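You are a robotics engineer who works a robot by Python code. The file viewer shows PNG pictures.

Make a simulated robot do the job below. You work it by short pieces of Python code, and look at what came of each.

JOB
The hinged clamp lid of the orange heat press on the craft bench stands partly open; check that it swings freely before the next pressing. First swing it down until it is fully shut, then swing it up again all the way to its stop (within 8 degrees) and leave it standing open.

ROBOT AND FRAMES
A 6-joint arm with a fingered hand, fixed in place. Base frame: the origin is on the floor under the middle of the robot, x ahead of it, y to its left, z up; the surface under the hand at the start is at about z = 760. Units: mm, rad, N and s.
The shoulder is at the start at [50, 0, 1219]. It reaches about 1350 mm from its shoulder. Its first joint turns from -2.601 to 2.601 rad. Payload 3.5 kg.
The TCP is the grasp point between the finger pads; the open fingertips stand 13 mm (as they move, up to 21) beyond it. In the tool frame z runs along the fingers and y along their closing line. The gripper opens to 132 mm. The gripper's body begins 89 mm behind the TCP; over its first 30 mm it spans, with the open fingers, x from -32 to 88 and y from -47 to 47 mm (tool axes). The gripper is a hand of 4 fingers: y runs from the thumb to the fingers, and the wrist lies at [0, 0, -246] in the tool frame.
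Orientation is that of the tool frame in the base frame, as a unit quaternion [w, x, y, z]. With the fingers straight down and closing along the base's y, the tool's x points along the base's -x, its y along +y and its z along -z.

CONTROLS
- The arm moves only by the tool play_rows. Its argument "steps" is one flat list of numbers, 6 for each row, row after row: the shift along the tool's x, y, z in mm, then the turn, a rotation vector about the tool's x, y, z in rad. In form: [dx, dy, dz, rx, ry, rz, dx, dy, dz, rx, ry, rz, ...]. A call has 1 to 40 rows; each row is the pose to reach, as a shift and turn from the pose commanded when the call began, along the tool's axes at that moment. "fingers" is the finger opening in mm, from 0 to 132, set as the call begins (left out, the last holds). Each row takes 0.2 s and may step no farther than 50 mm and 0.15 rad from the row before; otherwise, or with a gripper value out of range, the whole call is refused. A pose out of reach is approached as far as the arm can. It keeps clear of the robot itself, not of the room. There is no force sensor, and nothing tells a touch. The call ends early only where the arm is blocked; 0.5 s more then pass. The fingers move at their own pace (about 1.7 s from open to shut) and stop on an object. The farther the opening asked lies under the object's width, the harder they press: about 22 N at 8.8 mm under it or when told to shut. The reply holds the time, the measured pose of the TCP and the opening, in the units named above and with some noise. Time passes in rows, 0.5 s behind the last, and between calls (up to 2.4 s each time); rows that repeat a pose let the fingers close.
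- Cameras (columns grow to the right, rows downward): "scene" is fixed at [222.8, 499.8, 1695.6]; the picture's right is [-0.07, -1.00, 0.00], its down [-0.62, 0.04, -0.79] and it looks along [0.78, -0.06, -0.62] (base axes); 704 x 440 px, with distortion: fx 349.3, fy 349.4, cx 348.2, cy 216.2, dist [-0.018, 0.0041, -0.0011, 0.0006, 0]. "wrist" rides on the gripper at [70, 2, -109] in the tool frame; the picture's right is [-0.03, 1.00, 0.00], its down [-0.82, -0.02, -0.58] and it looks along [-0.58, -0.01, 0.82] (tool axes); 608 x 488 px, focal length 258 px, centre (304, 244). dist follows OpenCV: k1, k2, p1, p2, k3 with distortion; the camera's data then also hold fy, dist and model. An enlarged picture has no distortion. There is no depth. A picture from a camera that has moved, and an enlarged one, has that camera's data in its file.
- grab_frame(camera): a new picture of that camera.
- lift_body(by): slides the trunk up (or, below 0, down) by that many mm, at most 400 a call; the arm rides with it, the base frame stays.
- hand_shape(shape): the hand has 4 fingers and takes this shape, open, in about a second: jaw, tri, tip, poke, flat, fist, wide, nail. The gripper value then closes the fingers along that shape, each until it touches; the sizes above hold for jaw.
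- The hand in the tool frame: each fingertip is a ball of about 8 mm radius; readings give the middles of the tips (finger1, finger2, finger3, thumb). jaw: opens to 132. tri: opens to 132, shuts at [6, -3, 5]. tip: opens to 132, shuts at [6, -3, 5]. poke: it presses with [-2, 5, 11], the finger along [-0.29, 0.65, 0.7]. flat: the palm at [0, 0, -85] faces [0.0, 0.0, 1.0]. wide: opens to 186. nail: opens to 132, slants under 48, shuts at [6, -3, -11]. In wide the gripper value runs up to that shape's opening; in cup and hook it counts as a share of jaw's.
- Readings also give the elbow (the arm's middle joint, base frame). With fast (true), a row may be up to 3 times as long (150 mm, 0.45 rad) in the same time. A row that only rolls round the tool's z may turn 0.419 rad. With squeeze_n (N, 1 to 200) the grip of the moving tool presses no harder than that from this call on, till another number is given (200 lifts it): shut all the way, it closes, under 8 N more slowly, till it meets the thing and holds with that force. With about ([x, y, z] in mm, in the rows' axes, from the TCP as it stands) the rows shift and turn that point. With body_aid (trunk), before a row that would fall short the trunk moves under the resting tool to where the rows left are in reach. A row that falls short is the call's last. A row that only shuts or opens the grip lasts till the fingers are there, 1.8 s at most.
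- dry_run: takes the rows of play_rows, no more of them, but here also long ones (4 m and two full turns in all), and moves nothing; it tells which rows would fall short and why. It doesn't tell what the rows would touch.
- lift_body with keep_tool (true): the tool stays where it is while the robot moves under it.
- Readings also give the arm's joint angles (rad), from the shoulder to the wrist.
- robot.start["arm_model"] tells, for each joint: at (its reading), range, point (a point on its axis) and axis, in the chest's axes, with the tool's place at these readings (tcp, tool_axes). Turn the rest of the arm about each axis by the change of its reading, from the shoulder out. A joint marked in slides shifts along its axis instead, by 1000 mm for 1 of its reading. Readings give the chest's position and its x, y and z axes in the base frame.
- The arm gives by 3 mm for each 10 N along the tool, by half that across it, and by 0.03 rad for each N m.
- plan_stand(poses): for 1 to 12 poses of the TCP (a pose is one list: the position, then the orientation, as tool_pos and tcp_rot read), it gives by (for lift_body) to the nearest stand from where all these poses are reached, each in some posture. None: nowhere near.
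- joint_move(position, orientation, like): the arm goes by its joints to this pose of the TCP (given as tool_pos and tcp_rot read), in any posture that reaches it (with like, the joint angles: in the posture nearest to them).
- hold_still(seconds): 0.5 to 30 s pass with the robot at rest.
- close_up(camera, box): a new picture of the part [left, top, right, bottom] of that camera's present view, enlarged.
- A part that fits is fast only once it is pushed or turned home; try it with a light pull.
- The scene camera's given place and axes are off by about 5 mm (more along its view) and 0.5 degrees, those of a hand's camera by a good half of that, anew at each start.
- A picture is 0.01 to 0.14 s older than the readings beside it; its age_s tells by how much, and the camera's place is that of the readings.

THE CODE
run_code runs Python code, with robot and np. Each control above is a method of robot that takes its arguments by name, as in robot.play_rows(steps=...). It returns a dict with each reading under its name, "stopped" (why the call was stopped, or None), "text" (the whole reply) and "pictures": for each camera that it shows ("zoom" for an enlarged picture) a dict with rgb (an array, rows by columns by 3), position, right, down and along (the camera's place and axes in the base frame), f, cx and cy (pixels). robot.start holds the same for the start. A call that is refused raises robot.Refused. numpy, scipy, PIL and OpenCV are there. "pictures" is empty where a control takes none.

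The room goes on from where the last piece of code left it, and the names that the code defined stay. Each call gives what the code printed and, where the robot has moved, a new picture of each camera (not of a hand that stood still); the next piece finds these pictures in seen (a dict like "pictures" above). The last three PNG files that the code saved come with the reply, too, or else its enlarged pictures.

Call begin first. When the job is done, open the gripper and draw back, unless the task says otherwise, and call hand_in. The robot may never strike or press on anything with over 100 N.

Request:
begin()

```text
The code runs in /workdir/runs/start0.
t: 0.0
tool_pos: [747.7, 248.2, 972.9]
tcp_rot: [-0.001, 0.0, 1.0, 0.0]
width: 131.9
shape: jaw
fingertips: [[18.0, 74.0, 5.0], [-17.4, 74.2, 4.8], [-17.1, -74.3, 4.8], [17.6, -74.0, 5.2]]
joint angles: [-0.344, 0.0, 0.131, 0.131, 0.0, -1.571, -1.227]
elbow: [652.2, 216.8, 1217.9]
trunk travel left (down, up): [-884.0, 86.0]
chest position: [1.1, 0.5, 1219.1]
chest axes: [[1.0, 0.0, 0.0], [0.0, 1.0, 0.0], [0.0, 0.0, 1.0]]
at 0 s; pictures: scene, wrist
```

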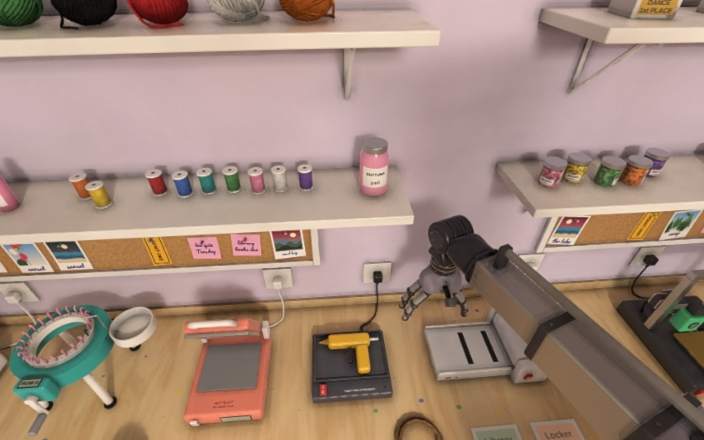

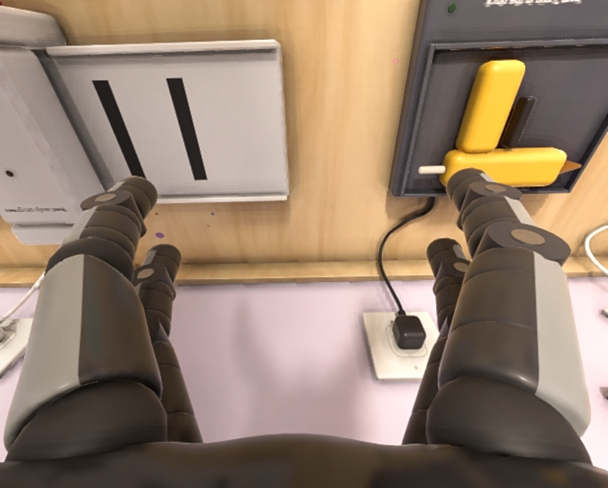

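```python
print(robot.start['text'])
print({k:v for k,v in robot.start.items() if k not in ('pictures','text')})
for k,p in robot.start['pictures'].items():
    print(k,{a:b for a,b in p.items() if a!='rgb'})
r=robot.close_up(camera='scene',box=[160,300,310,440])
print({a:b for a,b in r['pictures']['zoom'].items() if a!='rgb'})
```

```text
t: 0.0
tool_pos: [747.7, 248.2, 972.9]
tcp_rot: [-0.001, 0.0, 1.0, 0.0]
width: 131.9
shape: jaw
fingertips: [[18.0, 74.0, 5.0], [-17.4, 74.2, 4.8], [-17.1, -74.3, 4.8], [17.6, -74.0, 5.2]]
joint angles: [-0.344, 0.0, 0.131, 0.131, 0.0, -1.571, -1.227]
elbow: [652.2, 216.8, 1217.9]
trunk travel left (down, up): [-884.0, 86.0]
chest position: [1.1, 0.5, 1219.1]
chest axes: [[1.0, 0.0, 0.0], [0.0, 1.0, 0.0], [0.0, 0.0, 1.0]]
{'stopped': None, 't': 0.0, 'tool_pos': [747.7, 248.2, 972.9], 'tcp_rot': [-0.001, 0.0, 1.0, 0.0], 'width': 131.9, 'shape': 'jaw', 'fingertips': [[18.0, 74.0, 5.0], [-17.4, 74.2, 4.8], [-17.1, -74.3, 4.8], [17.6, -74.0, 5.2]], 'joint angles': [-0.344, 0.0, 0.131, 0.131, 0.0, -1.571, -1.227], 'elbow': [652.2, 216.8, 1217.9], 'trunk travel left (down, up)': [-884.0, 86.0], 'chest position': [1.1, 0.5, 1219.1], 'chest axes': [[1.0, 0.0, 0.0], [0.0, 1.0, 0.0], [0.0, 0.0, 1.0]], 'arm_model': {'at': [-0.34296, 0.0, 0.1302, 0.1302, -0.00017, -1.5708, -1.22784], 'range': [[-2.56563, 2.56563], [0.0, 0.0], [0.0, 0.31416], [0.0, 0.31416], [-2.86234, 2.86234], [-2.00713, 2.00713], [-3.00197, 3.00197]], 'point': [[50.0, 0.0, -110.0], [50.0, 0.0, 0.0], [511.6, 164.8, 0.0], [653.0, 215.3, 0.0], [653.0, 215.3, 0.0], [747.2, 248.9, 0.0], [747.2, 248.9, -65.0]], 'axis': [[0.0, 0.0, -1.0], [0.0, 0.0, 0.0], [0.9418, 0.3363, 0.0], [0.9418, 0.3363, 0.0], [0.9418, 0.3363, 0.0], [0.3363, -0.9418, 0.0001], [0.0, -0.0001, -1.0]], 'slides': [False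, False, True, True, False, False, False], 'tcp': [747.2, 248.9, -246.4], 'tool_axes': [[-1.0, 0.0, 0.0], [0.0001, 1.0, -0.0001], [0.0, -0.0001, -1.0]]}}
scene {'position': array([ 222.8,  499.8, 1695.6]), 'right': array([-0.0704, -0.9975,  0.    ]), 'down': array([-0.6157,  0.0434, -0.7868]), 'along': array([ 0.7848, -0.0554, -0.6173]), 'f': 349.3, 'cx': 348.2, 'cy': 216.2, 'fy': 349.4, 'dist': array([-0.018 ,  0.0041, -0.0011,  0.0006,  0.    ]), 'model': 'radial', 'age_s': 0.118}
wrist {'position': array([ 676.4,  251.4, 1079.5]), 'right': array([ 2.590e-02,  9.997e-01, -4.000e-04]), 'down': array([ 0.8154, -0.0209,  0.5786]), 'along': array([ 0.5784, -0.0152, -0.8156]), 'f': 257.9, 'cx': 304.0, 'cy': 244.0, 'age_s': 0.114}
{'position': array([ 222.8,  499.8, 1695.6]), 'right': array([-0.0704, -0.9975,  0.    ]), 'down': array([-0.6157,  0.0434, -0.7868]), 'along': array([ 0.7848, -0.0554, -0.6173]), 'f': 1078.7, 'cx': 705.6, 'cy': -259.4, 'age_s': 0.118}
at 0 s; pictures: 002_zoom.png
```

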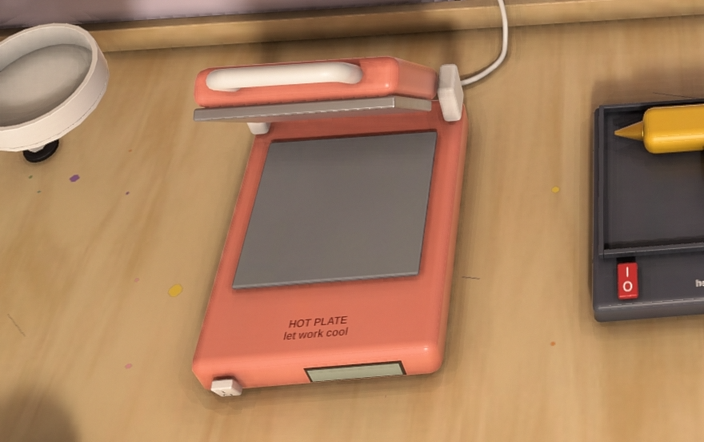

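```python
import cv2
from scipy.spatial.transform import Rotation as R
from PIL import Image
def ray(p,u,v):
    if 'dist' in p and p.get('dist') is not None:
        K=np.array([[p['f'],0,p['cx']],[0,p.get('fy',p['f']),p['cy']],[0,0,1]])
        x,y=cv2.undistortPoints(np.array([[[u,v]]],float),K,np.array(p['dist']))[0,0]
    else:
        x=(u-p['cx'])/p['f'];y=(v-p['cy'])/p['f']
    d=np.array(p['along'])+x*np.array(p['right'])+y*np.array(p['down'])
    return np.array(p['position'],float),d/np.linalg.norm(d)
def onz(p,u,v,z):
    o,d=ray(p,u,v);return o+d*(z-o[2])/d[2]
def proj(p,X):
    X=np.atleast_2d(X)-np.array(p['position'])
    x=X@p['right']/(X@p['along']);y=X@p['down']/(X@p['along'])
    if 'dist' in p and p.get('dist') is not None:
        k1,k2,p1,p2,k3=p['dist'];r2=x*x+y*y;g=1+k1*r2+k2*r2**2+k3*r2**3
        x,y=x*g+2*p1*x*y+p2*(r2+2*x*x),y*g+p1*(r2+2*y*y)+2*p2*x*y
    return np.c_[p['cx']+p['f']*x,p['cy']+p.get('fy',p['f'])*y]
def tri(obs):
    A=np.zeros((3,3));b=np.zeros(3)
    for p,u,v in obs:
        o,d=ray(p,u,v);M=np.eye(3)-np.outer(d,d);A+=M;b+=M@o
    X=np.linalg.solve(A,b)
    return X,[np.round(proj(p,X)[0]-[u,v],1) for p,u,v in obs]
Z0=r['pictures']['zoom']
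np.set_printoptions(precision=1,suppress=True)
for n,(u,v,z) in dict(bl=(205,388,760),br=(440,375,760),pl1=(233,288,805),pl2=(418,272,805),pl3=(436,131,805),pl4=(272,141,805),hr=(450,75,830),hl=(210,78,950),hr2=(360,72,950)).items():
    print(n,onz(Z0,u,v,z))
S0=robot.start['pictures']['scene']
print(onz(S0,413,218,1100),onz(S0,413,218,1050),onz(S0,280,300,760))
r=robot.close_up(camera='scene',box=[175,305,285,375])
Z1=r['pictures']['zoom']
```

```text
bl [607.5 872.1 760. ]
br [604.  686.7 760. ]
pl1 [663.6 853.4 805. ]
pl2 [666.2 705.4 805. ]
pl3 [795.  706.8 805. ]
pl4 [795.3 854.  805. ]
hr [836.5 695.2 830. ]
hl [762.2 859.4 950. ]
hr2 [759.4 740.7 950. ]
[ 959.4  269.5 1100. ] [1021.3  250.2 1050. ] [977.4 674.2 760. ]
at 0 s; pictures: 003_zoom.png
```

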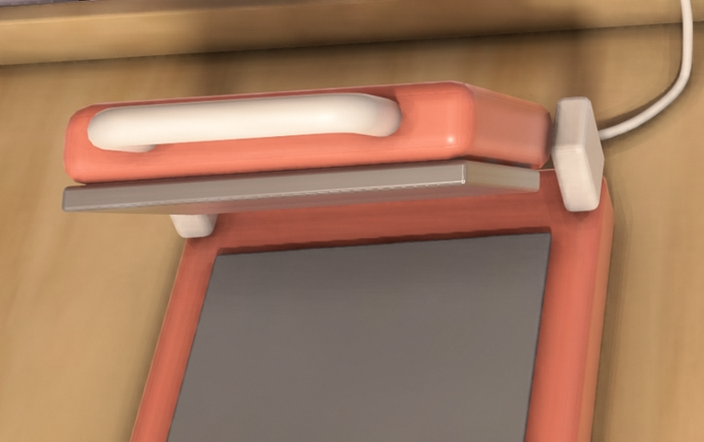

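```python
def onx(p,u,v,x):
    o,d=ray(p,u,v);return o+d*(x-o[0])/d[0]
W0=robot.start['pictures']['wrist']
print('socket',tri([(S0,377,272),(W0,400,347)]))
print('tray corner',tri([(S0,425,328),(W0,289,198)]))
print('tray corner',tri([(S0,437,378),(W0,279,42)]))
for x in (980,1000,1020):
    a=onx(S0,398,168,x);print(a,onz(S0,413,216,a[2]),onz(S0,100,232,a[2]))
print(robot.start['arm_model'])
r=robot.close_up(camera='scene',box=[100,120,460,345])
```

```text
socket (array([953.7, 358.6, 900.1]), [array([ 0.3, -0.5]), array([ 0.7, -1.5])])
tray corner (array([806.6, 231.5, 804.9]), [array([0.4, 0.4]), array([0.8, 1. ])])
tray corner (array([662.9, 231.6, 791.9]), [array([0.8, 0.2]), array([2.2, 1. ])])
[ 980.   320.5 1247.5] [ 783.6  325.1 1247.5] [ 775.9  953.8 1247.5]
[1000.   315.7 1235.6] [ 798.5  320.5 1235.6] [ 790.5  965.8 1235.6]
[1020.   311.  1223.8] [ 813.3  315.8 1223.8] [ 805.2  977.8 1223.8]
{'at': [-0.34296, 0.0, 0.1302, 0.1302, -0.00017, -1.5708, -1.22784], 'range': [[-2.56563, 2.56563], [0.0, 0.0], [0.0, 0.31416], [0.0, 0.31416], [-2.86234, 2.86234], [-2.00713, 2.00713], [-3.00197, 3.00197]], 'point': [[50.0, 0.0, -110.0], [50.0, 0.0, 0.0], [511.6, 164.8, 0.0], [653.0, 215.3, 0.0], [653.0, 215.3, 0.0], [747.2, 248.9, 0.0], [747.2, 248.9, -65.0]], 'axis': [[0.0, 0.0, -1.0], [0.0, 0.0, 0.0], [0.9418, 0.3363, 0.0], [0.9418, 0.3363, 0.0], [0.9418, 0.3363, 0.0], [0.3363, -0.9418, 0.0001], [0.0, -0.0001, -1.0]], 'slides': [False, False, True, True, False, False, False], 'tcp': [747.2, 248.9, -246.4], 'tool_axes': [[-1.0, 0.0, 0.0], [0.0001, 1.0, -0.0001], [0.0, -0.0001, -1.0]]}
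at 0 s; pictures: 004_zoom.png
```

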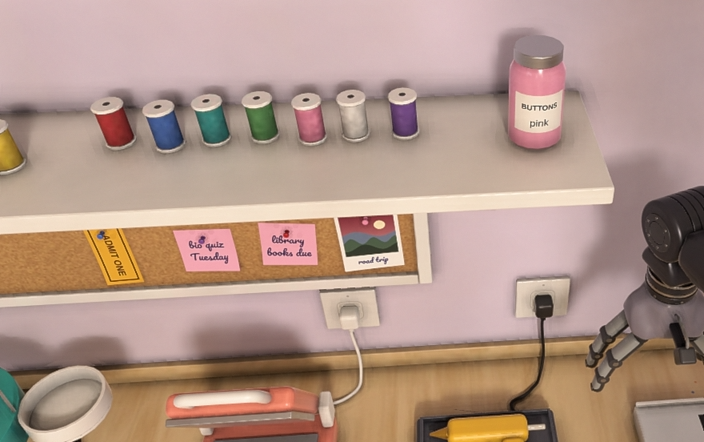

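```python
def q2R(q): return R.from_quat([q[1],q[2],q[3],q[0]])
def R2q(r): q=r.as_quat(); return [float(q[3]),float(q[0]),float(q[1]),float(q[2])]
cmdP=np.array([747.4,248.6,972.8]); cmdR=q2R([0,0,1,0])
def interp(P0,R0,P1,R1,dmax=30,amax=0.1):
    rv=(R0.inv()*R1).as_rotvec()
    n=int(max(1,np.ceil(np.linalg.norm(P1-P0)/dmax),np.ceil(np.linalg.norm(rv)/amax)))
    return [(P0+(P1-P0)*i/n,R0*R.from_rotvec(rv*i/n)) for i in range(1,n+1)]
def rows(poses):
    out=[]
    for P,Rr in poses:
        out+=list(cmdR.inv().apply(np.array(P)-cmdP))+list((cmdR.inv()*Rr).as_rotvec())
    return [float(x) for x in out]
def path(wps,dmax=30,amax=0.1):
    P,Rr=cmdP,cmdR;out=[]
    for P1,R1 in wps:
        P1=np.array(P1,float);out+=interp(P,Rr,P1,R1,dmax,amax);P,Rr=P1,R1
    return out
def play(poses,**kw):
    global cmdP,cmdR,last
    r=robot.play_rows(steps=rows(poses),**kw);last=r
    cmdP,cmdR=np.array(poses[-1][0],float),poses[-1][1]
    e=np.array(r['tool_pos'])-cmdP; er=(q2R(r['tcp_rot'])*cmdR.inv()).as_rotvec()
    print('stopped',r['stopped'],'pos',r['tool_pos'],'err',e,'rot err deg',np.degrees(er),'w',r['width'],'chest',r['chest position'][2],'j',r['joint angles'])
    if r['stopped']: print(r['text'])
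    return r
def dry(poses,**kw):
    r=robot.dry_run(steps=rows(poses),**kw);print(r['text']);return r
Rd=q2R([0,0,1,0])
dry(path([([560,300,972.8],Rd),([540,780,972.8],Rd)]))
dry(path([([560,300,972.8],Rd),([540,780,1010],Rd)]))
dry(path([([560,300,972.8],Rd),([540,780,850],Rd)]))
```

```text
every row is in reach
fingertips at the last pose, as now bent (base frame): [[522.0, 854.0, 968.0], [558.0, 854.0, 968.0], [558.0, 706.0, 968.0], [522.0, 706.0, 968.0]]
would fall short: row 9, 10, 11, 12, 13, 14, 15, 16, 17, 18, 19, 20, 21, 22, 23, 24 (row 9: the arm can't take that pose from this posture; short by 29.0 mm and 0.0 rad; no clear posture reaches the last pose from here; with body_aid the robot looks for a place from which the rows are in reach)
fingertips at the last pose, as now bent (base frame): [[522.0, 854.0, 1005.0], [558.0, 854.0, 1005.0], [558.0, 706.0, 1005.0], [522.0, 706.0, 1005.0]]
would fall short: row 8, 9, 10, 11, 12, 13, 14, 15, 16, 17, 18, 19, 20, 21, 22, 23, 24 (row 8: the arm can't take that pose from this posture; short by 25.0 mm and 0.0 rad; no clear posture reaches the last pose from here; with body_aid the robot looks for a place from which the rows are in reach)
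fingertips at the last pose, as now bent (base frame): [[522.0, 854.0, 845.0], [558.0, 854.0, 845.0], [558.0, 706.0, 845.0], [522.0, 706.0, 845.0]]
at 0 s; pictures: scene, wrist
```

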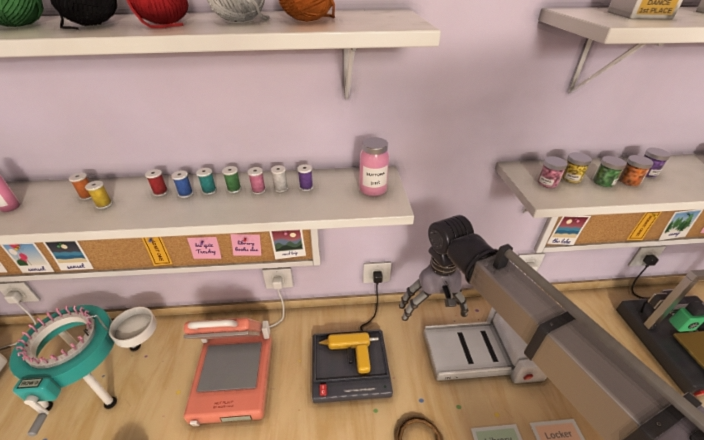

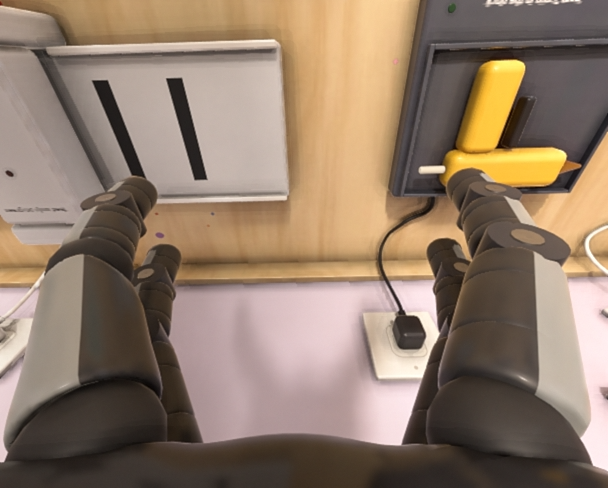

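```python
r=play(path([([560,300,972.8],Rd),([540,780,972.8],Rd)]))
print(r['text'])
```

```text
stopped None pos [537.8, 781.0, 973.3] err [-2.2  1.   0.5] rot err deg [-0.1  0.1  0. ] w 131.9 chest 1219.1 j [-1.012, 0.0, 0.22, 0.22, -0.002, -1.573, -0.559]
t: 5.3
tool_pos: [537.8, 781.0, 973.3]
tcp_rot: [-0.001, 0.0, 1.0, -0.001]
width: 131.9
shape: jaw
fingertips: [[18.0, 74.0, 5.0], [-17.4, 74.2, 4.8], [-17.1, -74.3, 4.8], [17.6, -74.0, 5.2]]
joint angles: [-1.012, 0.0, 0.22, 0.22, -0.002, -1.573, -0.559]
elbow: [484.8, 694.7, 1216.5]
joints allow a turn about the tool's z of: [3.491, -2.443]
trunk travel left (down, up): [-884.0, 86.0]
chest position: [1.1, 0.4, 1219.1]
chest axes: [[1.0, 0.0, 0.0], [0.0, 1.0, 0.0001], [0.0, -0.0001, 1.0]]
at 5 s; pictures: scene, wrist
```

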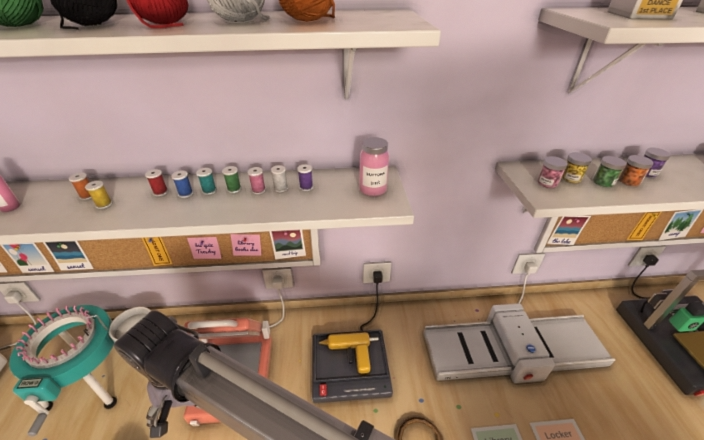

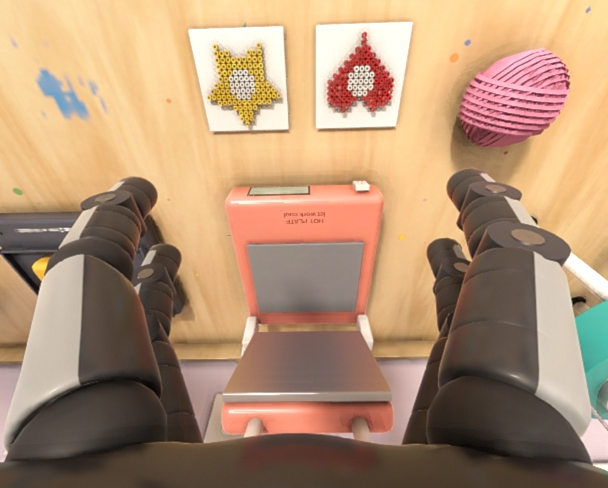

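```python
W1=seen['wrist']
r=robot.close_up(camera='wrist',box=[170,170,450,450]);Z2=r['pictures']['zoom']
for dz in (-3,-10,-20,-40,10,20):
    print(dz);dry(path([(cmdP+[0,0,dz],Rd)],dmax=5))
print(robot.plan_stand(poses=[[540,780,940,0,0,1,0],[540,780,950,0,0,1,0]])['text'])
print(robot.plan_stand(poses=[[540,780,940,0,0,1,0]])['text'])
```

```text
-3
every row is in reach
fingertips at the last pose, as now bent (base frame): [[522.0, 854.0, 965.0], [558.0, 854.0, 965.0], [558.0, 706.0, 965.0], [522.0, 706.0, 965.0]]
-10
would fall short: row 1, 2 (row 1: the arm can't take that pose from this posture; short by 5.0 mm and 0.0 rad; no clear posture reaches the last pose from here; with body_aid the robot looks for a place from which the rows are in reach)
fingertips at the last pose, as now bent (base frame): [[522.0, 854.0, 958.0], [558.0, 854.0, 958.0], [558.0, 706.0, 958.0], [522.0, 706.0, 958.0]]
-20
would fall short: row 1, 2, 3, 4 (row 1: the arm can't take that pose from this posture; short by 5.0 mm and 0.0 rad; no clear posture reaches the last pose from here; with body_aid the robot looks for a place from which the rows are in reach)
fingertips at the last pose, as now bent (base frame): [[522.0, 854.0, 948.0], [558.0, 854.0, 948.0], [558.0, 706.0, 948.0], [522.0, 706.0, 948.0]]
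-40
would fall short: row 1, 2, 3, 4, 5, 6, 7, 8 (row 1: the arm can't take that pose from this posture; short by 5.0 mm and 0.0 rad; no clear posture reaches the last pose from here; with body_aid the robot looks for a place from which the rows are in reach)
fingertips at the last pose, as now bent (base frame): [[522.0, 854.0, 928.0], [558.0, 854.0, 928.0], [558.0, 706.0, 928.0], [522.0, 706.0, 928.0]]
10
would fall short: row 1, 2 (row 1: the arm can't take that pose from this posture; short by 5.0 mm and 0.0 rad; no clear posture reaches the last pose from here; it does with the tool turned by [-0.262, 0.0, 0.0] rad about the base axes; with body_aid the robot looks for a place from which the rows are in reach)
fingertips at the last pose, as now bent (base frame): [[522.0, 854.0, 978.0], [558.0, 854.0, 978.0], [558.0, 706.0, 978.0], [522.0, 706.0, 978.0]]
20
would fall short: row 1, 2, 3, 4 (row 1: the arm can't take that pose from this posture; short by 5.0 mm and 0.0 rad; no clear posture reaches the last pose from here; with body_aid the robot looks for a place from which the rows are in reach)
fingertips at the last pose, as now bent (base frame): [[522.0, 854.0, 988.0], [558.0, 854.0, 988.0], [558.0, 706.0, 988.0], [522.0, 706.0, 988.0]]
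by: None
by: None
at 5 s; pictures: scene, wrist, 011_zoom.png
```

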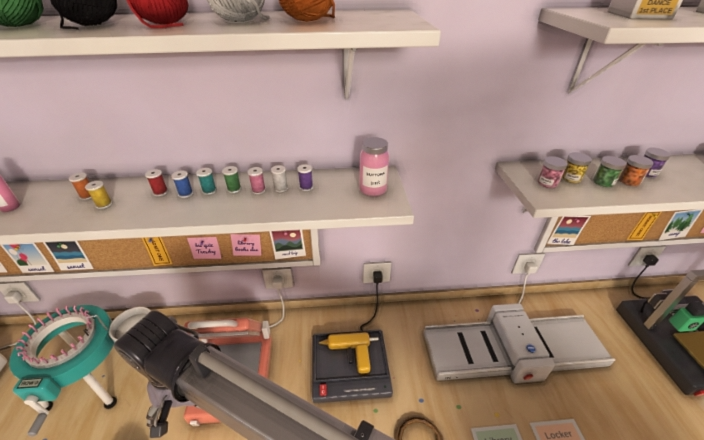

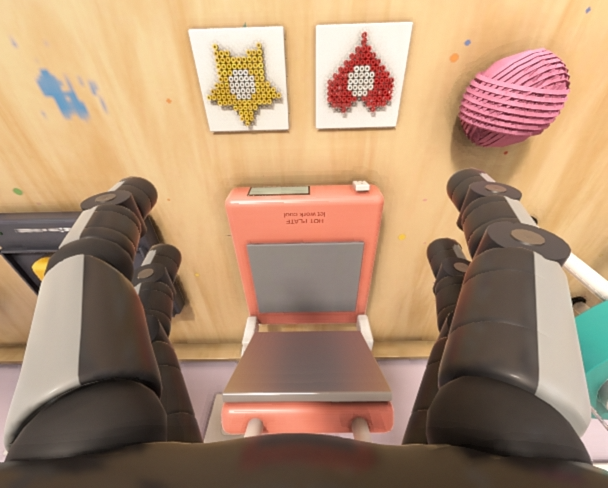

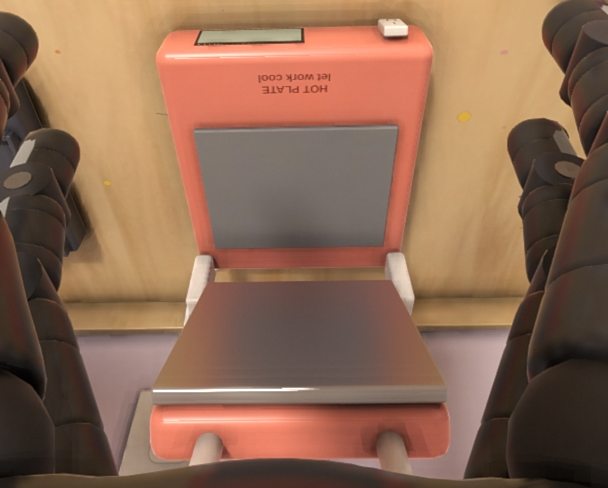

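```python
r=play(path([(cmdP+[0,0,-20],Rd)],dmax=5));print(r['text'])
```

```text
stopped None pos [537.9, 780.7, 973.1] err [-2.1  0.7 20.3] rot err deg [0.  0.1 0. ] w 131.9 chest 1219.1 j [-1.012, 0.0, 0.22, 0.22, 0.0, -1.571, -0.559]
t: 5.6
tool_pos: [537.9, 780.7, 973.1]
tcp_rot: [-0.001, 0.0, 1.0, 0.0]
width: 131.9
shape: jaw
fingertips: [[18.0, 74.0, 5.0], [-17.4, 74.2, 4.8], [-17.1, -74.3, 4.8], [17.6, -74.0, 5.2]]
joint angles: [-1.012, 0.0, 0.22, 0.22, 0.0, -1.571, -0.559]
elbow: [487.8, 696.3, 1217.6]
out of reach, approached as far as the arm can: row 1 (row 1: the arm can't take that pose from this posture; short by 5.0 mm and 0.0 rad)
joints allow a turn about the tool's z of: [3.491, -2.443]
trunk travel left (down, up): [-884.0, 86.0]
chest position: [1.1, 0.5, 1219.1]
chest axes: [[1.0, 0.0, 0.0], [0.0, 1.0, 0.0], [0.0, 0.0, 1.0]]
at 6 s; pictures: scene, wrist
```

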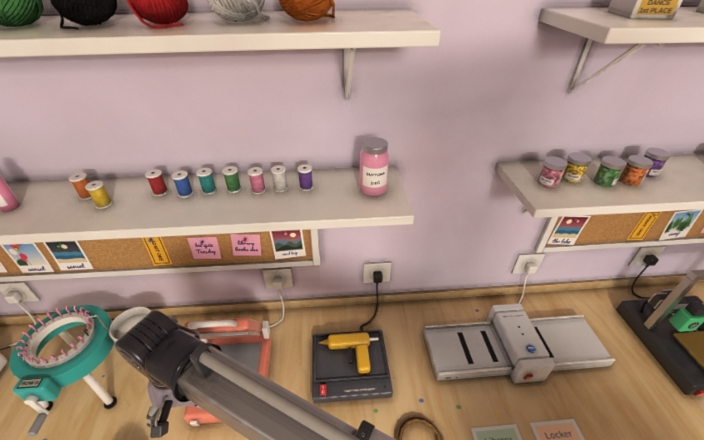

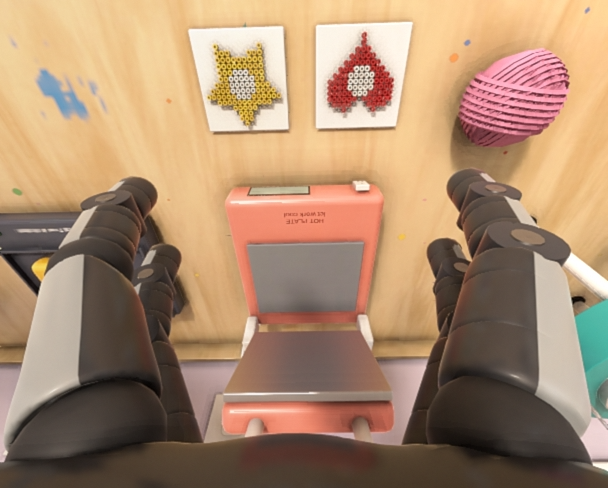

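```python
print(robot.dry_run(steps=[0,0,0,0,0,0])['text'])
print(robot.dry_run(steps=[0,0,-5,0,0,0])['text'])
print(robot.dry_run(steps=[0,0,3.5,0,0,0])['text'])
print(robot.dry_run(steps=[0,0,-3.5,0,0,0])['text'])
```

```text
every row is in reach
fingertips at the last pose, as now bent (base frame): [[522.0, 854.0, 968.0], [558.0, 854.0, 968.0], [558.0, 706.0, 968.0], [522.0, 706.0, 968.0]]
would fall short: row 1 (row 1: the arm can't take that pose from this posture; short by 5.0 mm and 0.0 rad; no clear posture reaches the last pose from here; with body_aid the robot looks for a place from which the rows are in reach)
fingertips at the last pose, as now bent (base frame): [[522.0, 854.0, 973.0], [558.0, 854.0, 973.0], [558.0, 706.0, 973.0], [522.0, 706.0, 973.0]]
would fall short: row 1 (row 1: the arm can't take that pose from this posture; short by 3.0 mm and 0.0 rad; no clear posture reaches the last pose from here; with body_aid the robot looks for a place from which the rows are in reach)
fingertips at the last pose, as now bent (base frame): [[522.0, 854.0, 964.0], [558.0, 854.0, 964.0], [558.0, 706.0, 964.0], [522.0, 706.0, 964.0]]
would fall short: row 1 (row 1: the arm can't take that pose from this posture; short by 4.0 mm and 0.0 rad; no clear posture reaches the last pose from here; with body_aid the robot looks for a place from which the rows are in reach)
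fingertips at the last pose, as now bent (base frame): [[522.0, 854.0, 971.0], [558.0, 854.0, 971.0], [558.0, 706.0, 971.0], [522.0, 706.0, 971.0]]
at 6 s; pictures: scene, wrist
```

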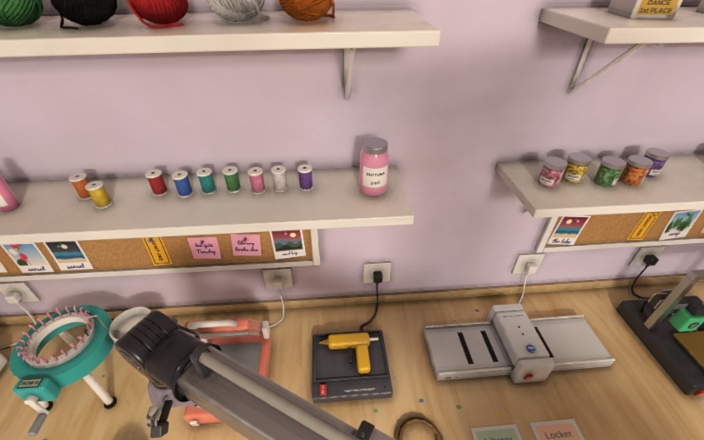

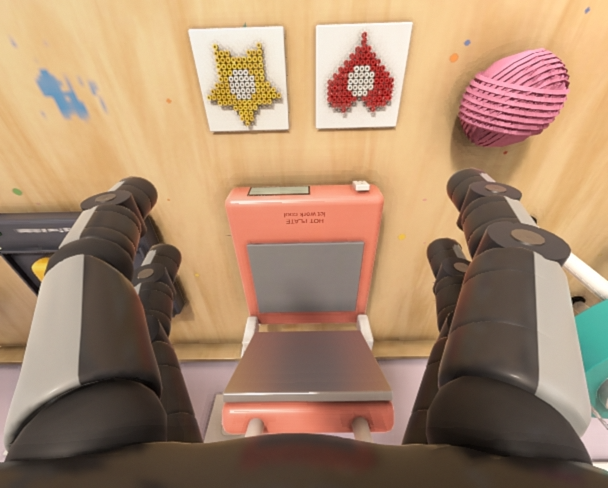

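```python
L=246.4
cmdP=np.array([540,780,972.7]);cmdR=Rd
def wrist(): return cmdP-cmdR.apply([0,0,L])
def wpath(wps,dmax=30,amax=0.1):
    W=wrist();Rr=cmdR;out=[]
    for xy,R1 in wps:
        W1_=np.array([xy[0],xy[1],W[2]],float)
        ang=(Rr.inv()*R1).magnitude()
        n=int(max(1,np.ceil((np.linalg.norm(W1_-W)+L*0.7*ang)/dmax),np.ceil(ang/amax)))
        rv=(Rr.inv()*R1).as_rotvec()
        for i in range(1,n+1):
            Ri=Rr*R.from_rotvec(rv*i/n);out.append((W+(W1_-W)*i/n+Ri.apply([0,0,L]),Ri))
        W,Rr=W1_,R1
    return out
def lift(by,quiet=False):
    global cmdP,last
    r=robot.lift_body(by=float(by));last=r;cmdP=cmdP+[0,0,by]
    if not quiet: print('lift',r['stopped'],r['tool_pos'],'err',np.array(r['tool_pos'])-cmdP,'chest',r['chest position'][2])
    return r
def Rxz(x,z):
    z=np.array(z,float);z/=np.linalg.norm(z);x=np.array(x,float);x-=z*(x@z);x/=np.linalg.norm(x)
    return R.from_matrix(np.c_[x,np.cross(z,x),z])
def playall(poses,**kw):
    for i in range(0,len(poses),40):
        r=play(poses[i:i+40],**kw)
        if r['stopped'] or 'out of reach' in r['text']: print(r['text']);break
    return r
Rs=Rxz([0,-1,0],[0,0,-1])
a=np.radians(42)
Rs2=Rxz([0,-1,0],[0,np.cos(a),-np.sin(a)])
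ps=wpath([((560,400),Rs),((640,400),Rs2)])
print(len(ps));dry(ps)
```

```text
31
every row is in reach
fingertips at the last pose, as now bent (base frame): [[566.0, 575.0, 1038.0], [566.0, 599.0, 1064.0], [714.0, 599.0, 1064.0], [714.0, 575.0, 1038.0]]
at 6 s; pictures: scene, wrist
```

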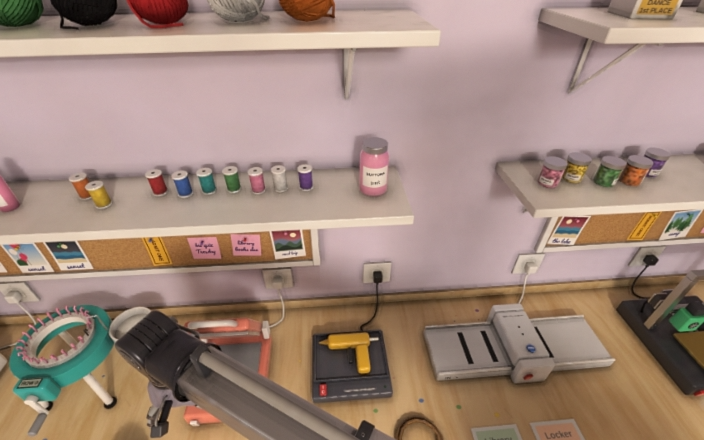

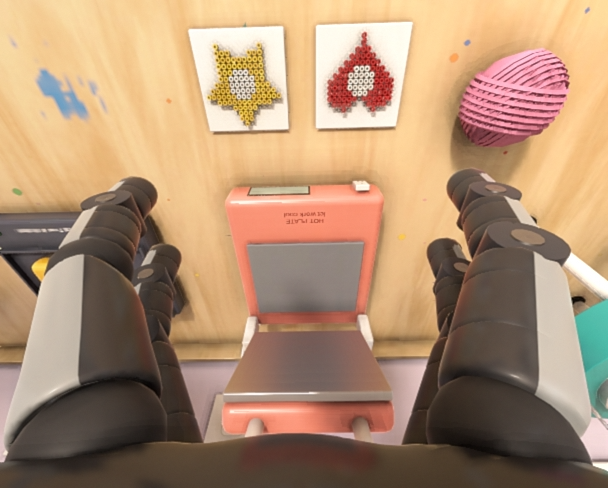

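```python
playall(ps)
lift(-110)
playall(wpath([((730,400),Rs2)]))
robot.hold_still(seconds=0.5)
```

```text
stopped None pos [639.7, 583.2, 1055.1] err [-0.3  0.1  0.9] rot err deg [-0.1  0.  -0.1] w 131.9 chest 1219.1 j [-0.595, 0.0, 0.117, 0.117, 0.742, -1.141, -2.712]
lift None [639.2, 583.4, 943.3] err [-0.8  0.3 -0.9] chest 1108.5
stopped None pos [730.8, 584.6, 944.6] err [0.8 1.5 0.4] rot err deg [ 0.1  0.1 -0.1] w 131.9 chest 1109.0 j [-0.532, 0.0, 0.155, 0.155, 0.766, -1.183, -2.765]
at 16 s; pictures: scene, wrist
```

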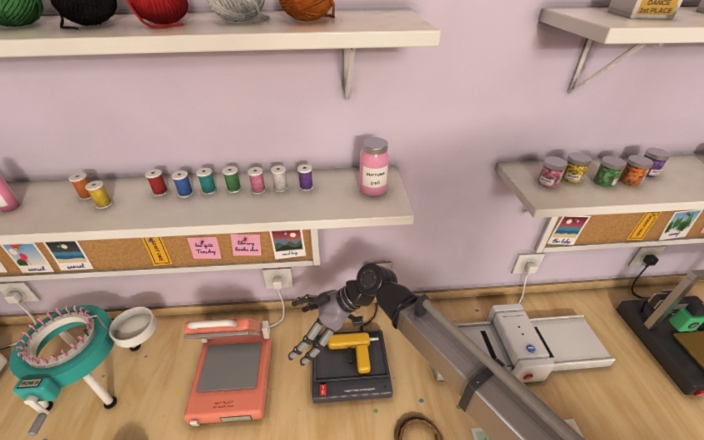

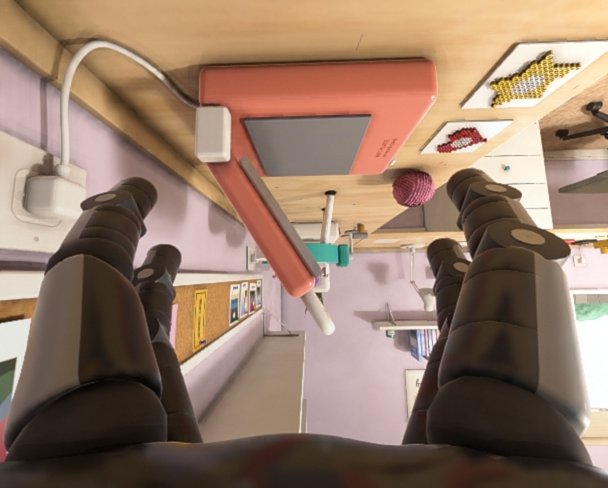

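```python
W2=seen['wrist'];print({a:b for a,b in W2.items() if a!='rgb'})
Z3=robot.close_up(camera='wrist',box=[170,40,450,350])['pictures']['zoom']
Z4=robot.close_up(camera='wrist',box=[260,250,370,345])['pictures']['zoom']
Z5=robot.close_up(camera='wrist',box=[175,85,300,190])['pictures']['zoom']
```

```text
{'position': array([727.4, 456.7, 963.9]), 'right': array([-1.,  0.,  0.]), 'down': array([0. , 0.1, 1. ]), 'along': array([ 0. ,  1. , -0.1]), 'f': 257.9, 'cx': 304.0, 'cy': 244.0, 'age_s': 0.108}
at 16 s; pictures: 035_zoom.png, 036_zoom.png, 037_zoom.png
```

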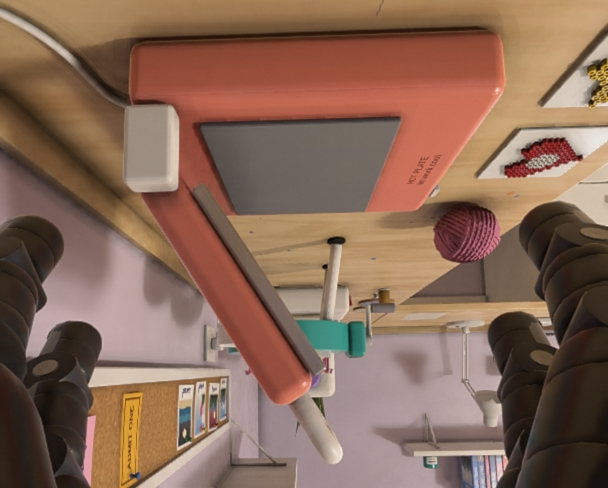

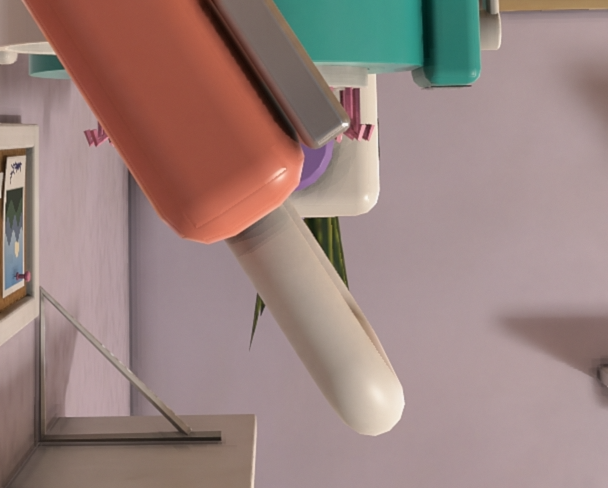

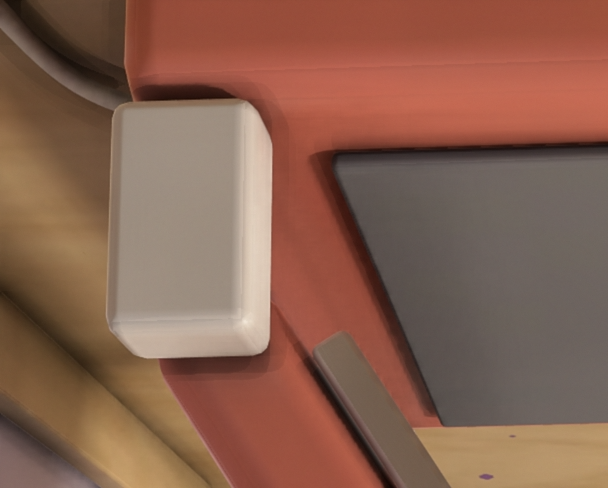

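```python
F={'lo_fr':[(Z2,195,129),(Z3,401,118),(Z0,418,272)],
'lo_fl':[(Z2,398,125),(Z3,367,211),(Z0,233,288)],
'lo_br':[(Z2,215,248),(Z3,200,124),(Z0,436,131)],
'lo_bl':[(Z2,385,247),(Z3,235,214),(Z0,272,141)],
'up_fr':[(Z2,153,390),(Z4,347,124),(Z1,464,183)],
'up_fl':[(Z2,445,387),(Z1,64,211)],
'up_br':[(Z2,214,282),(Z5,346,333),(Z1,539,190)],
'h_r':[(Z4,368,398),(Z1,352,112)],
'post_r_root':[(Z2,208,446),(Z4,258,222),(Z1,381,116)]}
G={}
for k,o in F.items():
    X,e=tri(o);G[k]=X;print(k,X,e, 'wrist only',tri([q for q in o if q[0] is not Z0 and q[0] is not Z1])[0] if len(o)==3 else '')
def ony(p,u,v,y):
    o,d=ray(p,u,v);return o+d*(y-o[1])/d[1]
for y in (686,690,694):
    print(y,[ony(Z5,u,v,y) for u,v in [(113,104),(245,100),(240,320),(108,320)]])
```

```text
lo_fr [662.1 703.8 806.2] [array([-0.2,  1.4]), array([-3.2,  2.4]), array([1.1, 4.1])] wrist only [660.7 703.5 805.3]
lo_fl [659.9 853.2 808.3] [array([-2.5,  0.5]), array([-1.5,  0.8]), array([-2. ,  2.8])] wrist only [658.9 854.7 807.7]
lo_br [791.8 703.8 807.5] [array([ 1.3, -1.4]), array([-2. ,  4.1]), array([2.5, 1.5])] wrist only [791.2 702.2 807.3]
lo_bl [793.8 855.4 807.4] [array([-2.7, -1.8]), array([-1.1,  1. ]), array([-2.6,  0.3])] wrist only [794.  857.4 807.1]
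up_fr [714.1 703.4 966.2] [array([ 1.6, -3. ]), array([-2.8,  8.8]), array([1.9, 0.7])] wrist only [714.2 702.7 966. ]
up_fl [711.6 853.1 968.5] [array([-2.9, -0.9]), array([-4. , -0.2])] wrist only 
up_br [789.6 705.9 845.3] [array([-1.9, -1.6]), array([-6.8,  3.9]), array([-3.6,  1.1])] wrist only [789.3 707.2 845.2]
h_r [ 709.6  734.1 1020.3] [array([-2.5,  2. ]), array([-0. ,  1.9])] wrist only 
post_r_root [731.4 733.6 986.1] [array([ 2.2, -2.5]), array([-3.5,  8.8]), array([2.5, 2.3])] wrist only [731.2 732.7 985.7]
686 [array([832., 686., 803.]), array([804.5, 686. , 803. ]), array([804.8, 686. , 850.7]), array([831.6, 686. , 849.9])]
690 [array([833.8, 690. , 800.2]), array([805.9, 690. , 800.2]), array([806.1, 690. , 848.7]), array([833.5, 690. , 847.9])]
694 [array([835.6, 694. , 797.4]), array([807.2, 694. , 797.4]), array([807.5, 694. , 846.7]), array([835.3, 694. , 845.9])]
at 16 s; pictures: none, as the robot has not moved
```

```python
def Rg(phi,yaw=0.0):
    a=np.radians(phi)
    return R.from_euler('z',yaw,degrees=True)*Rxz([0,-1,0],[np.cos(a),0,-np.sin(a)])
ps=wpath([((480,400),Rs2),((380,560),Rg(45)),((380,779),Rg(25))],dmax=35)
print(len(ps),[np.round(p[0]) for p in ps[::4]]);dry(ps[:40])
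```

```text
28 [array([699., 583., 944.]), array([574., 583., 944.]), array([487., 585., 933.]), array([517., 582., 906.]), array([543., 570., 911.]), array([562., 587., 943.]), array([588., 697., 977.])]
every row is in reach
fingertips at the last pose, as now bent (base frame): [[576.0, 761.0, 936.0], [576.0, 797.0, 936.0], [639.0, 797.0, 1070.0], [639.0, 761.0, 1070.0]]
at 16 s; pictures: scene, wrist
```

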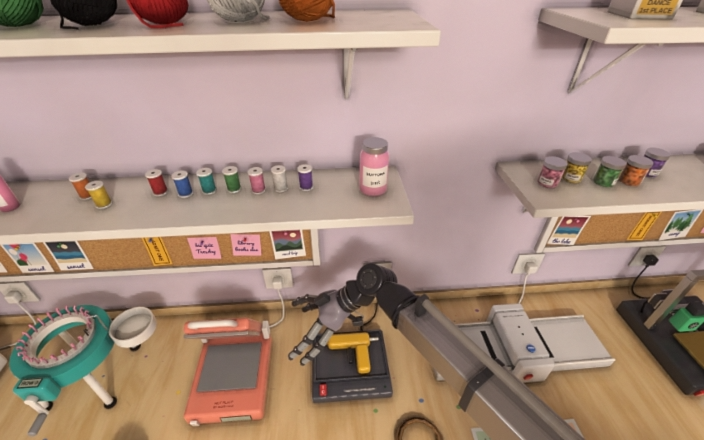

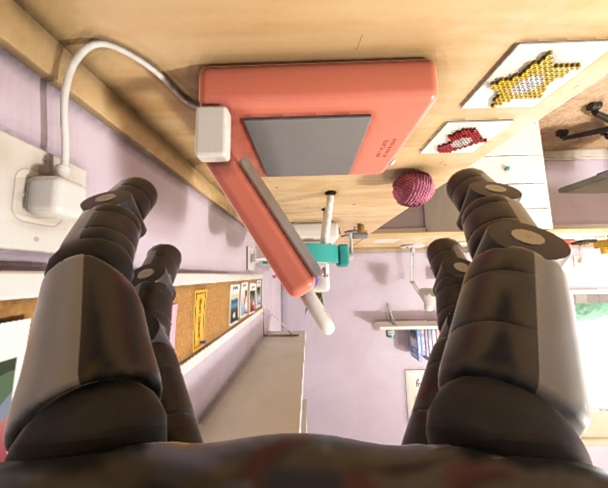

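```python
lift(15)
playall(wpath([((480,400),Rs2),((380,560),Rg(45)),((380,779),Rg(25))],dmax=30))
r=robot.hold_still(seconds=0.5);print(r['text'])
```

```text
lift None [729.3, 584.6, 960.5] err [-0.7  1.5  1.3] chest 1123.0
stopped None pos [604.1, 778.9, 1020.3] err [ 0.8 -0.1  0.3] rot err deg [ 0.   0.  -0.1] w 131.9 chest 1122.3 j [-1.171, 0.0, 0.183, 0.183, -1.103, -1.211, -1.747]
t: 23.7
tool_pos: [604.2, 778.5, 1020.3]
tcp_rot: [-0.38, 0.596, -0.596, 0.38]
width: 131.9
shape: jaw
fingertips: [[18.0, 74.0, 5.0], [-17.4, 74.2, 4.8], [-17.1, -74.3, 4.8], [17.6, -74.0, 5.2]]
joint angles: [-1.171, 0.0, 0.183, 0.183, -1.105, -1.21, -1.747]
elbow: [340.9, 690.0, 1122.0]
trunk travel left (down, up): [-789.0, 181.0]
chest position: [0.1, 0.2, 1122.3]
chest axes: [[1.0, 0.0, 0.0], [0.0, 1.0, 0.0], [0.0, 0.0, 1.0]]
at 24 s; pictures: scene, wrist
```

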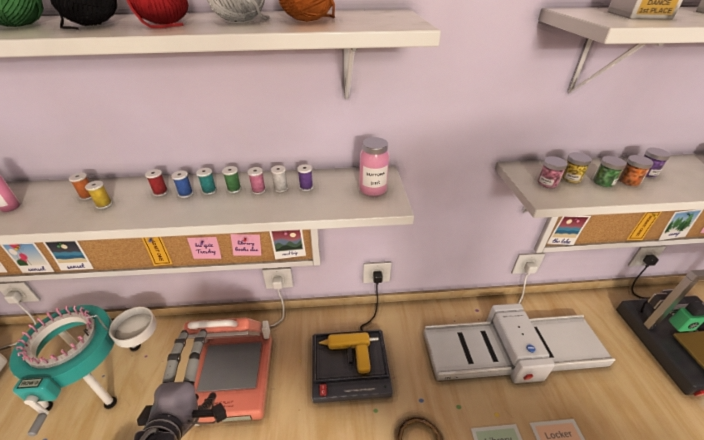

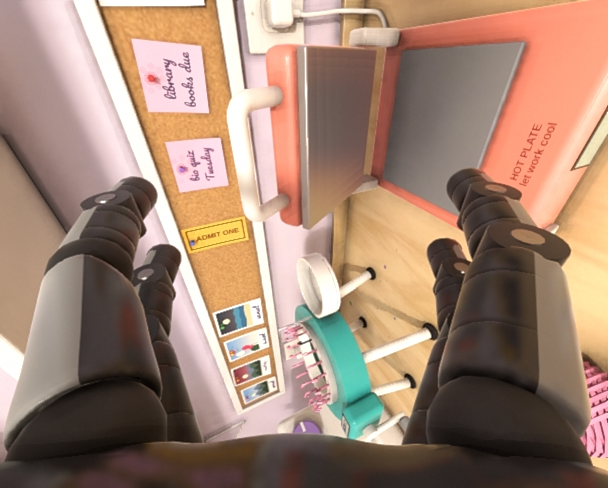

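```python
W3=seen['wrist'];print({a:b for a,b in W3.items() if a!='rgb'})
Z6=robot.close_up(camera='wrist',box=[190,20,430,240])['pictures']['zoom']
def show(p,pts,name,lines=(),scale=1):
    im=np.ascontiguousarray(p['rgb'].copy())
    if scale!=1: im=cv2.resize(im,None,fx=scale,fy=scale,interpolation=cv2.INTER_CUBIC)
    for X in pts:
        u,v=(proj(p,X)[0]+0.5)*scale-0.5;cv2.circle(im,(int(round(u)),int(round(v))),3,(0,255,0),1)
    for A,B in lines:
        a,b=(proj(p,np.array([A,B]))+0.5)*scale-0.5;cv2.line(im,tuple(int(round(x)) for x in a),tuple(int(round(x)) for x in b),(0,0,255),1,cv2.LINE_AA)
    Image.fromarray(im).save(name)
show(Z6,list(G.values()),'a.png',lines=[([709.6,734,1020.3],[708.5,824,1020.8])])
Image.fromarray(Z6['rgb']).save('b.png')
```

```text
{'position': array([ 502.7,  710.6, 1063.7]), 'right': array([-0.4,  0. , -0.9]), 'down': array([-0.5,  0.8,  0.3]), 'along': array([ 0.7,  0.6, -0.3]), 'f': 257.9, 'cx': 304.0, 'cy': 244.0, 'age_s': 0.136}
at 24 s; pictures: a.png, b.png
```

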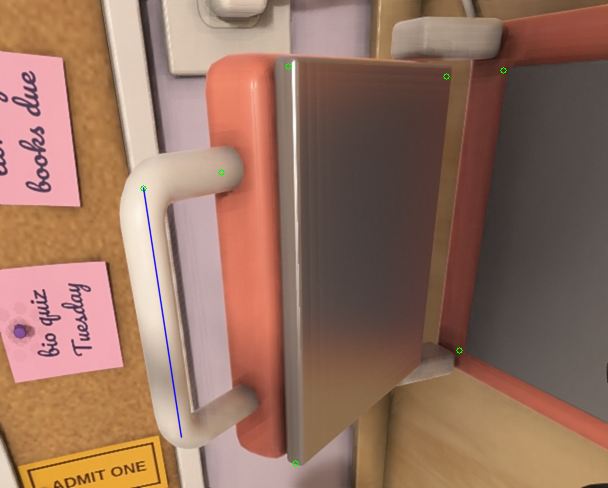

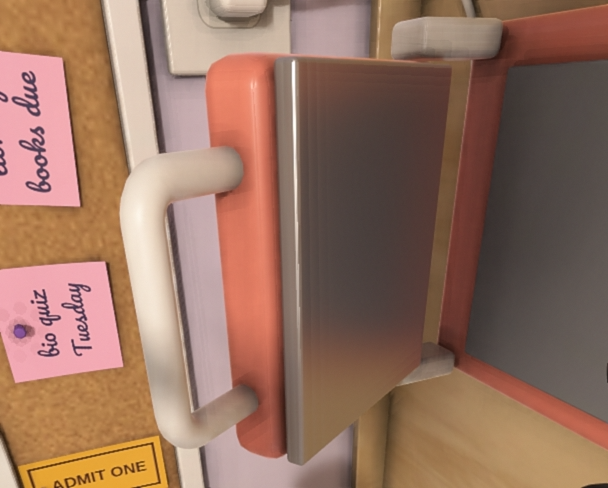

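```python
from scipy.optimize import least_squares
F={'lo_fr':[(Z2,195,129),(Z3,401,118),(Z0,418,272),(W3,526,42)],
'lo_fl':[(Z2,398,125),(Z3,367,211),(Z0,233,288)],
'lo_br':[(Z2,215,248),(Z5,335,158),(Z0,436,131),(Z6,510,67)],
'lo_bl':[(Z2,385,247),(Z3,235,214),(Z0,272,141),(Z6,467,358)],
'up_fr':[(Z2,153,390),(Z4,347,124),(Z1,464,183),(Z6,296,59)],
'up_fl':[(Z2,445,387),(Z1,64,211),(Z6,301,463)],
'up_br':[(Z2,214,282),(Z5,346,333),(Z1,539,190),(Z6,449,67)],
'up_bl':[(Z2,390,280),(Z6,421,369)],
'h_r':[(Z4,368,398),(Z1,352,112),(Z6,146,185)],
'h_l':[(Z1,110,128),(Z6,183,430)]}
keys=list(F)
def iss(p): return abs(p['position'][2]-1695.6)<1
def corr(p,c):
    M=np.c_[p['right'],p['down'],p['along']];M2=M@R.from_rotvec(c[:3]).as_matrix()
    q=dict(p);q['right'],q['down'],q['along']=M2.T;q['position']=np.array(p['position'])+M@c[3:6];return q
def res(x):
    out=[]
    for i,k in enumerate(keys):
        X=x[12+3*i:15+3*i]
        for p,u,v in F[k]:
            q=corr(p,x[6:12] if iss(p) else x[:6])
            s=max(1.5,p['f']/258*0.7) if not iss(p) else 1.5
            out+=list((proj(q,X)[0]-[u,v])/s)
    out+=list(x[:3]/0.005)+list(x[3:6]/3)+list(x[6:9]/0.009)+list(x[9:12]/5)
    return np.array(out)
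x0=np.r_[np.zeros(12),np.concatenate([tri(F[k])[0] for k in keys])]
s=least_squares(res,x0);x=s.x;print(np.sqrt(np.mean(s.fun**2)),np.degrees(x[:3]),x[3:6],np.degrees(x[6:9]),x[9:12])
cw,cs=x[:6].copy(),x[6:12].copy()
G={k:x[12+3*i:15+3*i] for i,k in enumerate(keys)}
for k in G: print(k,G[k])
d=(G['up_fr']+G['up_fl']-G['up_br']-G['up_bl'])/2;print(d,np.linalg.norm(d),np.degrees(np.arctan2(d[2],-d[0])))
for y in (686,690,694):
    print(y,[ony(corr(Z5,cw),u,v,y) for u,v in [(113,104),(245,100),(240,320),(108,320)]])
```

```text
0.7397812627376211 [ 0.2 -0.1 -0. ] [0.8 0.4 6.2] [-0.2 -0.2  0.1] [ 3.7 -0.5 -2. ]
lo_fr [660.7 705.7 805.6]
lo_fl [659.  853.9 807.4]
lo_br [789.3 705.3 806.8]
lo_bl [791.4 857.9 805.4]
up_fr [713.3 705.  963.4]
up_fl [710.6 853.6 965.3]
up_br [786.5 705.6 845.9]
up_bl [769.7 850.  857.6]
h_r [ 709.4  735.7 1017.5]
h_l [ 708.6  821.8 1017.9]
[-66.2   1.5 112.5] 130.58095747162903 59.52385371745312
686 [array([829.2, 686. , 805.6]), array([802.4, 686. , 805.6]), array([802.5, 686. , 852.2]), array([828.8, 686. , 851.4])]
690 [array([831. , 690. , 802.7]), array([803.7, 690. , 802.7]), array([803.9, 690. , 850.2]), array([830.6, 690. , 849.4])]
694 [array([832.9, 694. , 799.9]), array([805.1, 694. , 799.9]), array([805.3, 694. , 848.2]), array([832.4, 694. , 847.4])]
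at 24 s; pictures: none, as the robot has not moved
```

```python
Y=779.0
def pose_bar(x,z,dep=4.0,wz=None):
    # pose with the bar centre at (x,Y,z), dep mm behind the TCP
    wz=wrist()[2] if wz is None else wz
    phi=np.degrees(np.arcsin((wz-z)/(L-dep)));Rr=Rg(phi)
    return np.array([x,Y,z])+Rr.apply([0,0,dep]),Rr
def phi_now(): return np.degrees(np.arcsin(-cmdR.apply([0,0,1])[2]))
print(wrist())
play([pose_bar(605,1018)]*6,fingers=60)
play([pose_bar(x,1018) for x in np.linspace(615,680,6)])
print(last['text'])
```

```text
[ 380.   779.  1124.1]
stopped None pos [607.9, 778.0, 1015.9] err [-0.7 -1.  -0.3] rot err deg [ 0.1 -0.1 -0. ] w 60.8 chest 1122.3 j [-1.162, 0.0, 0.185, 0.185, -1.087, -1.206, -1.756]
stopped None pos [684.1, 780.6, 1016.0] err [ 0.5  1.6 -0.2] rot err deg [ 0.1 -0.2 -0.1] w 59.9 chest 1122.3 j [-1.084, 0.0, 0.201, 0.201, -1.068, -1.138, -1.798]
t: 26.9
tool_pos: [684.1, 780.6, 1016.0]
tcp_rot: [0.376, -0.598, 0.6, -0.376]
width: 59.9
shape: jaw
fingertips: [[18.1, 38.2, 4.9], [-18.5, 38.1, 4.9], [-18.3, -37.5, 5.6], [17.7, -37.9, 5.4]]
joint angles: [-1.084, 0.0, 0.201, 0.201, -1.068, -1.138, -1.798]
elbow: [414.8, 691.8, 1123.5]
joints allow a turn about the tool's z of: [4.712, -1.222]
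trunk travel left (down, up): [-789.0, 181.0]
chest position: [0.1, 0.2, 1122.3]
chest axes: [[1.0, 0.0, 0.0], [0.0, 1.0, 0.0], [0.0, 0.0, 1.0]]
at 27 s; pictures: scene, wrist
```

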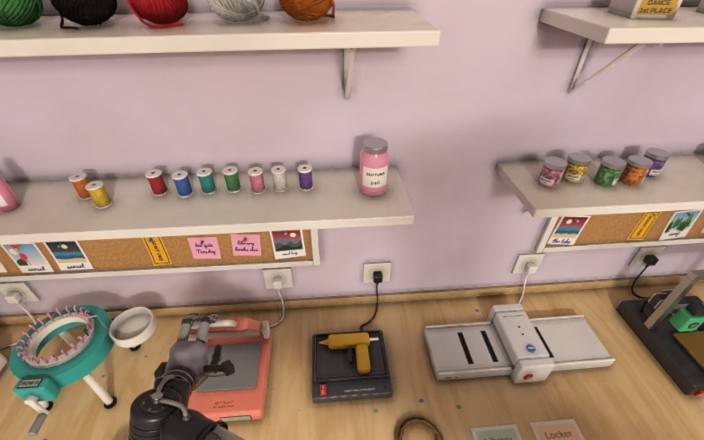

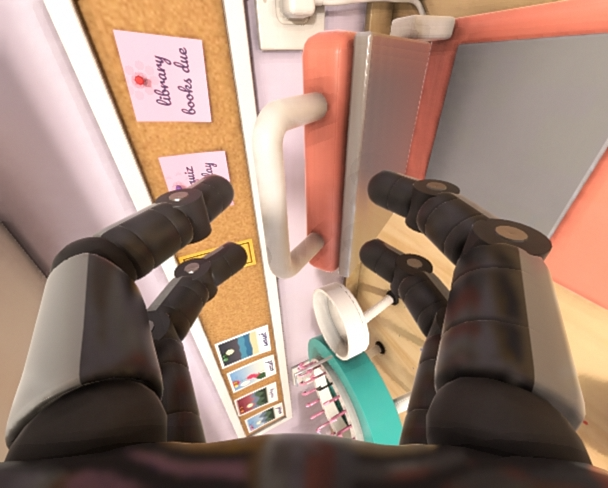

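```python
W4=seen['wrist']
show(corr(W4,cw),list(G.values()),'a.png',lines=[(G['h_r'],G['h_l'])],scale=1.5)
play([pose_bar(x,1018) for x in np.linspace(685,709,6)])
r=robot.hold_still(seconds=0.5)
```

```text
stopped None pos [712.9, 780.9, 1015.7] err [ 0.3  1.9 -0.5] rot err deg [ 0.2 -0.1 -0.1] w 59.9 chest 1122.3 j [-1.056, 0.0, 0.208, 0.208, -1.061, -1.114, -1.812]
at 29 s; pictures: scene, wrist, a.png
```

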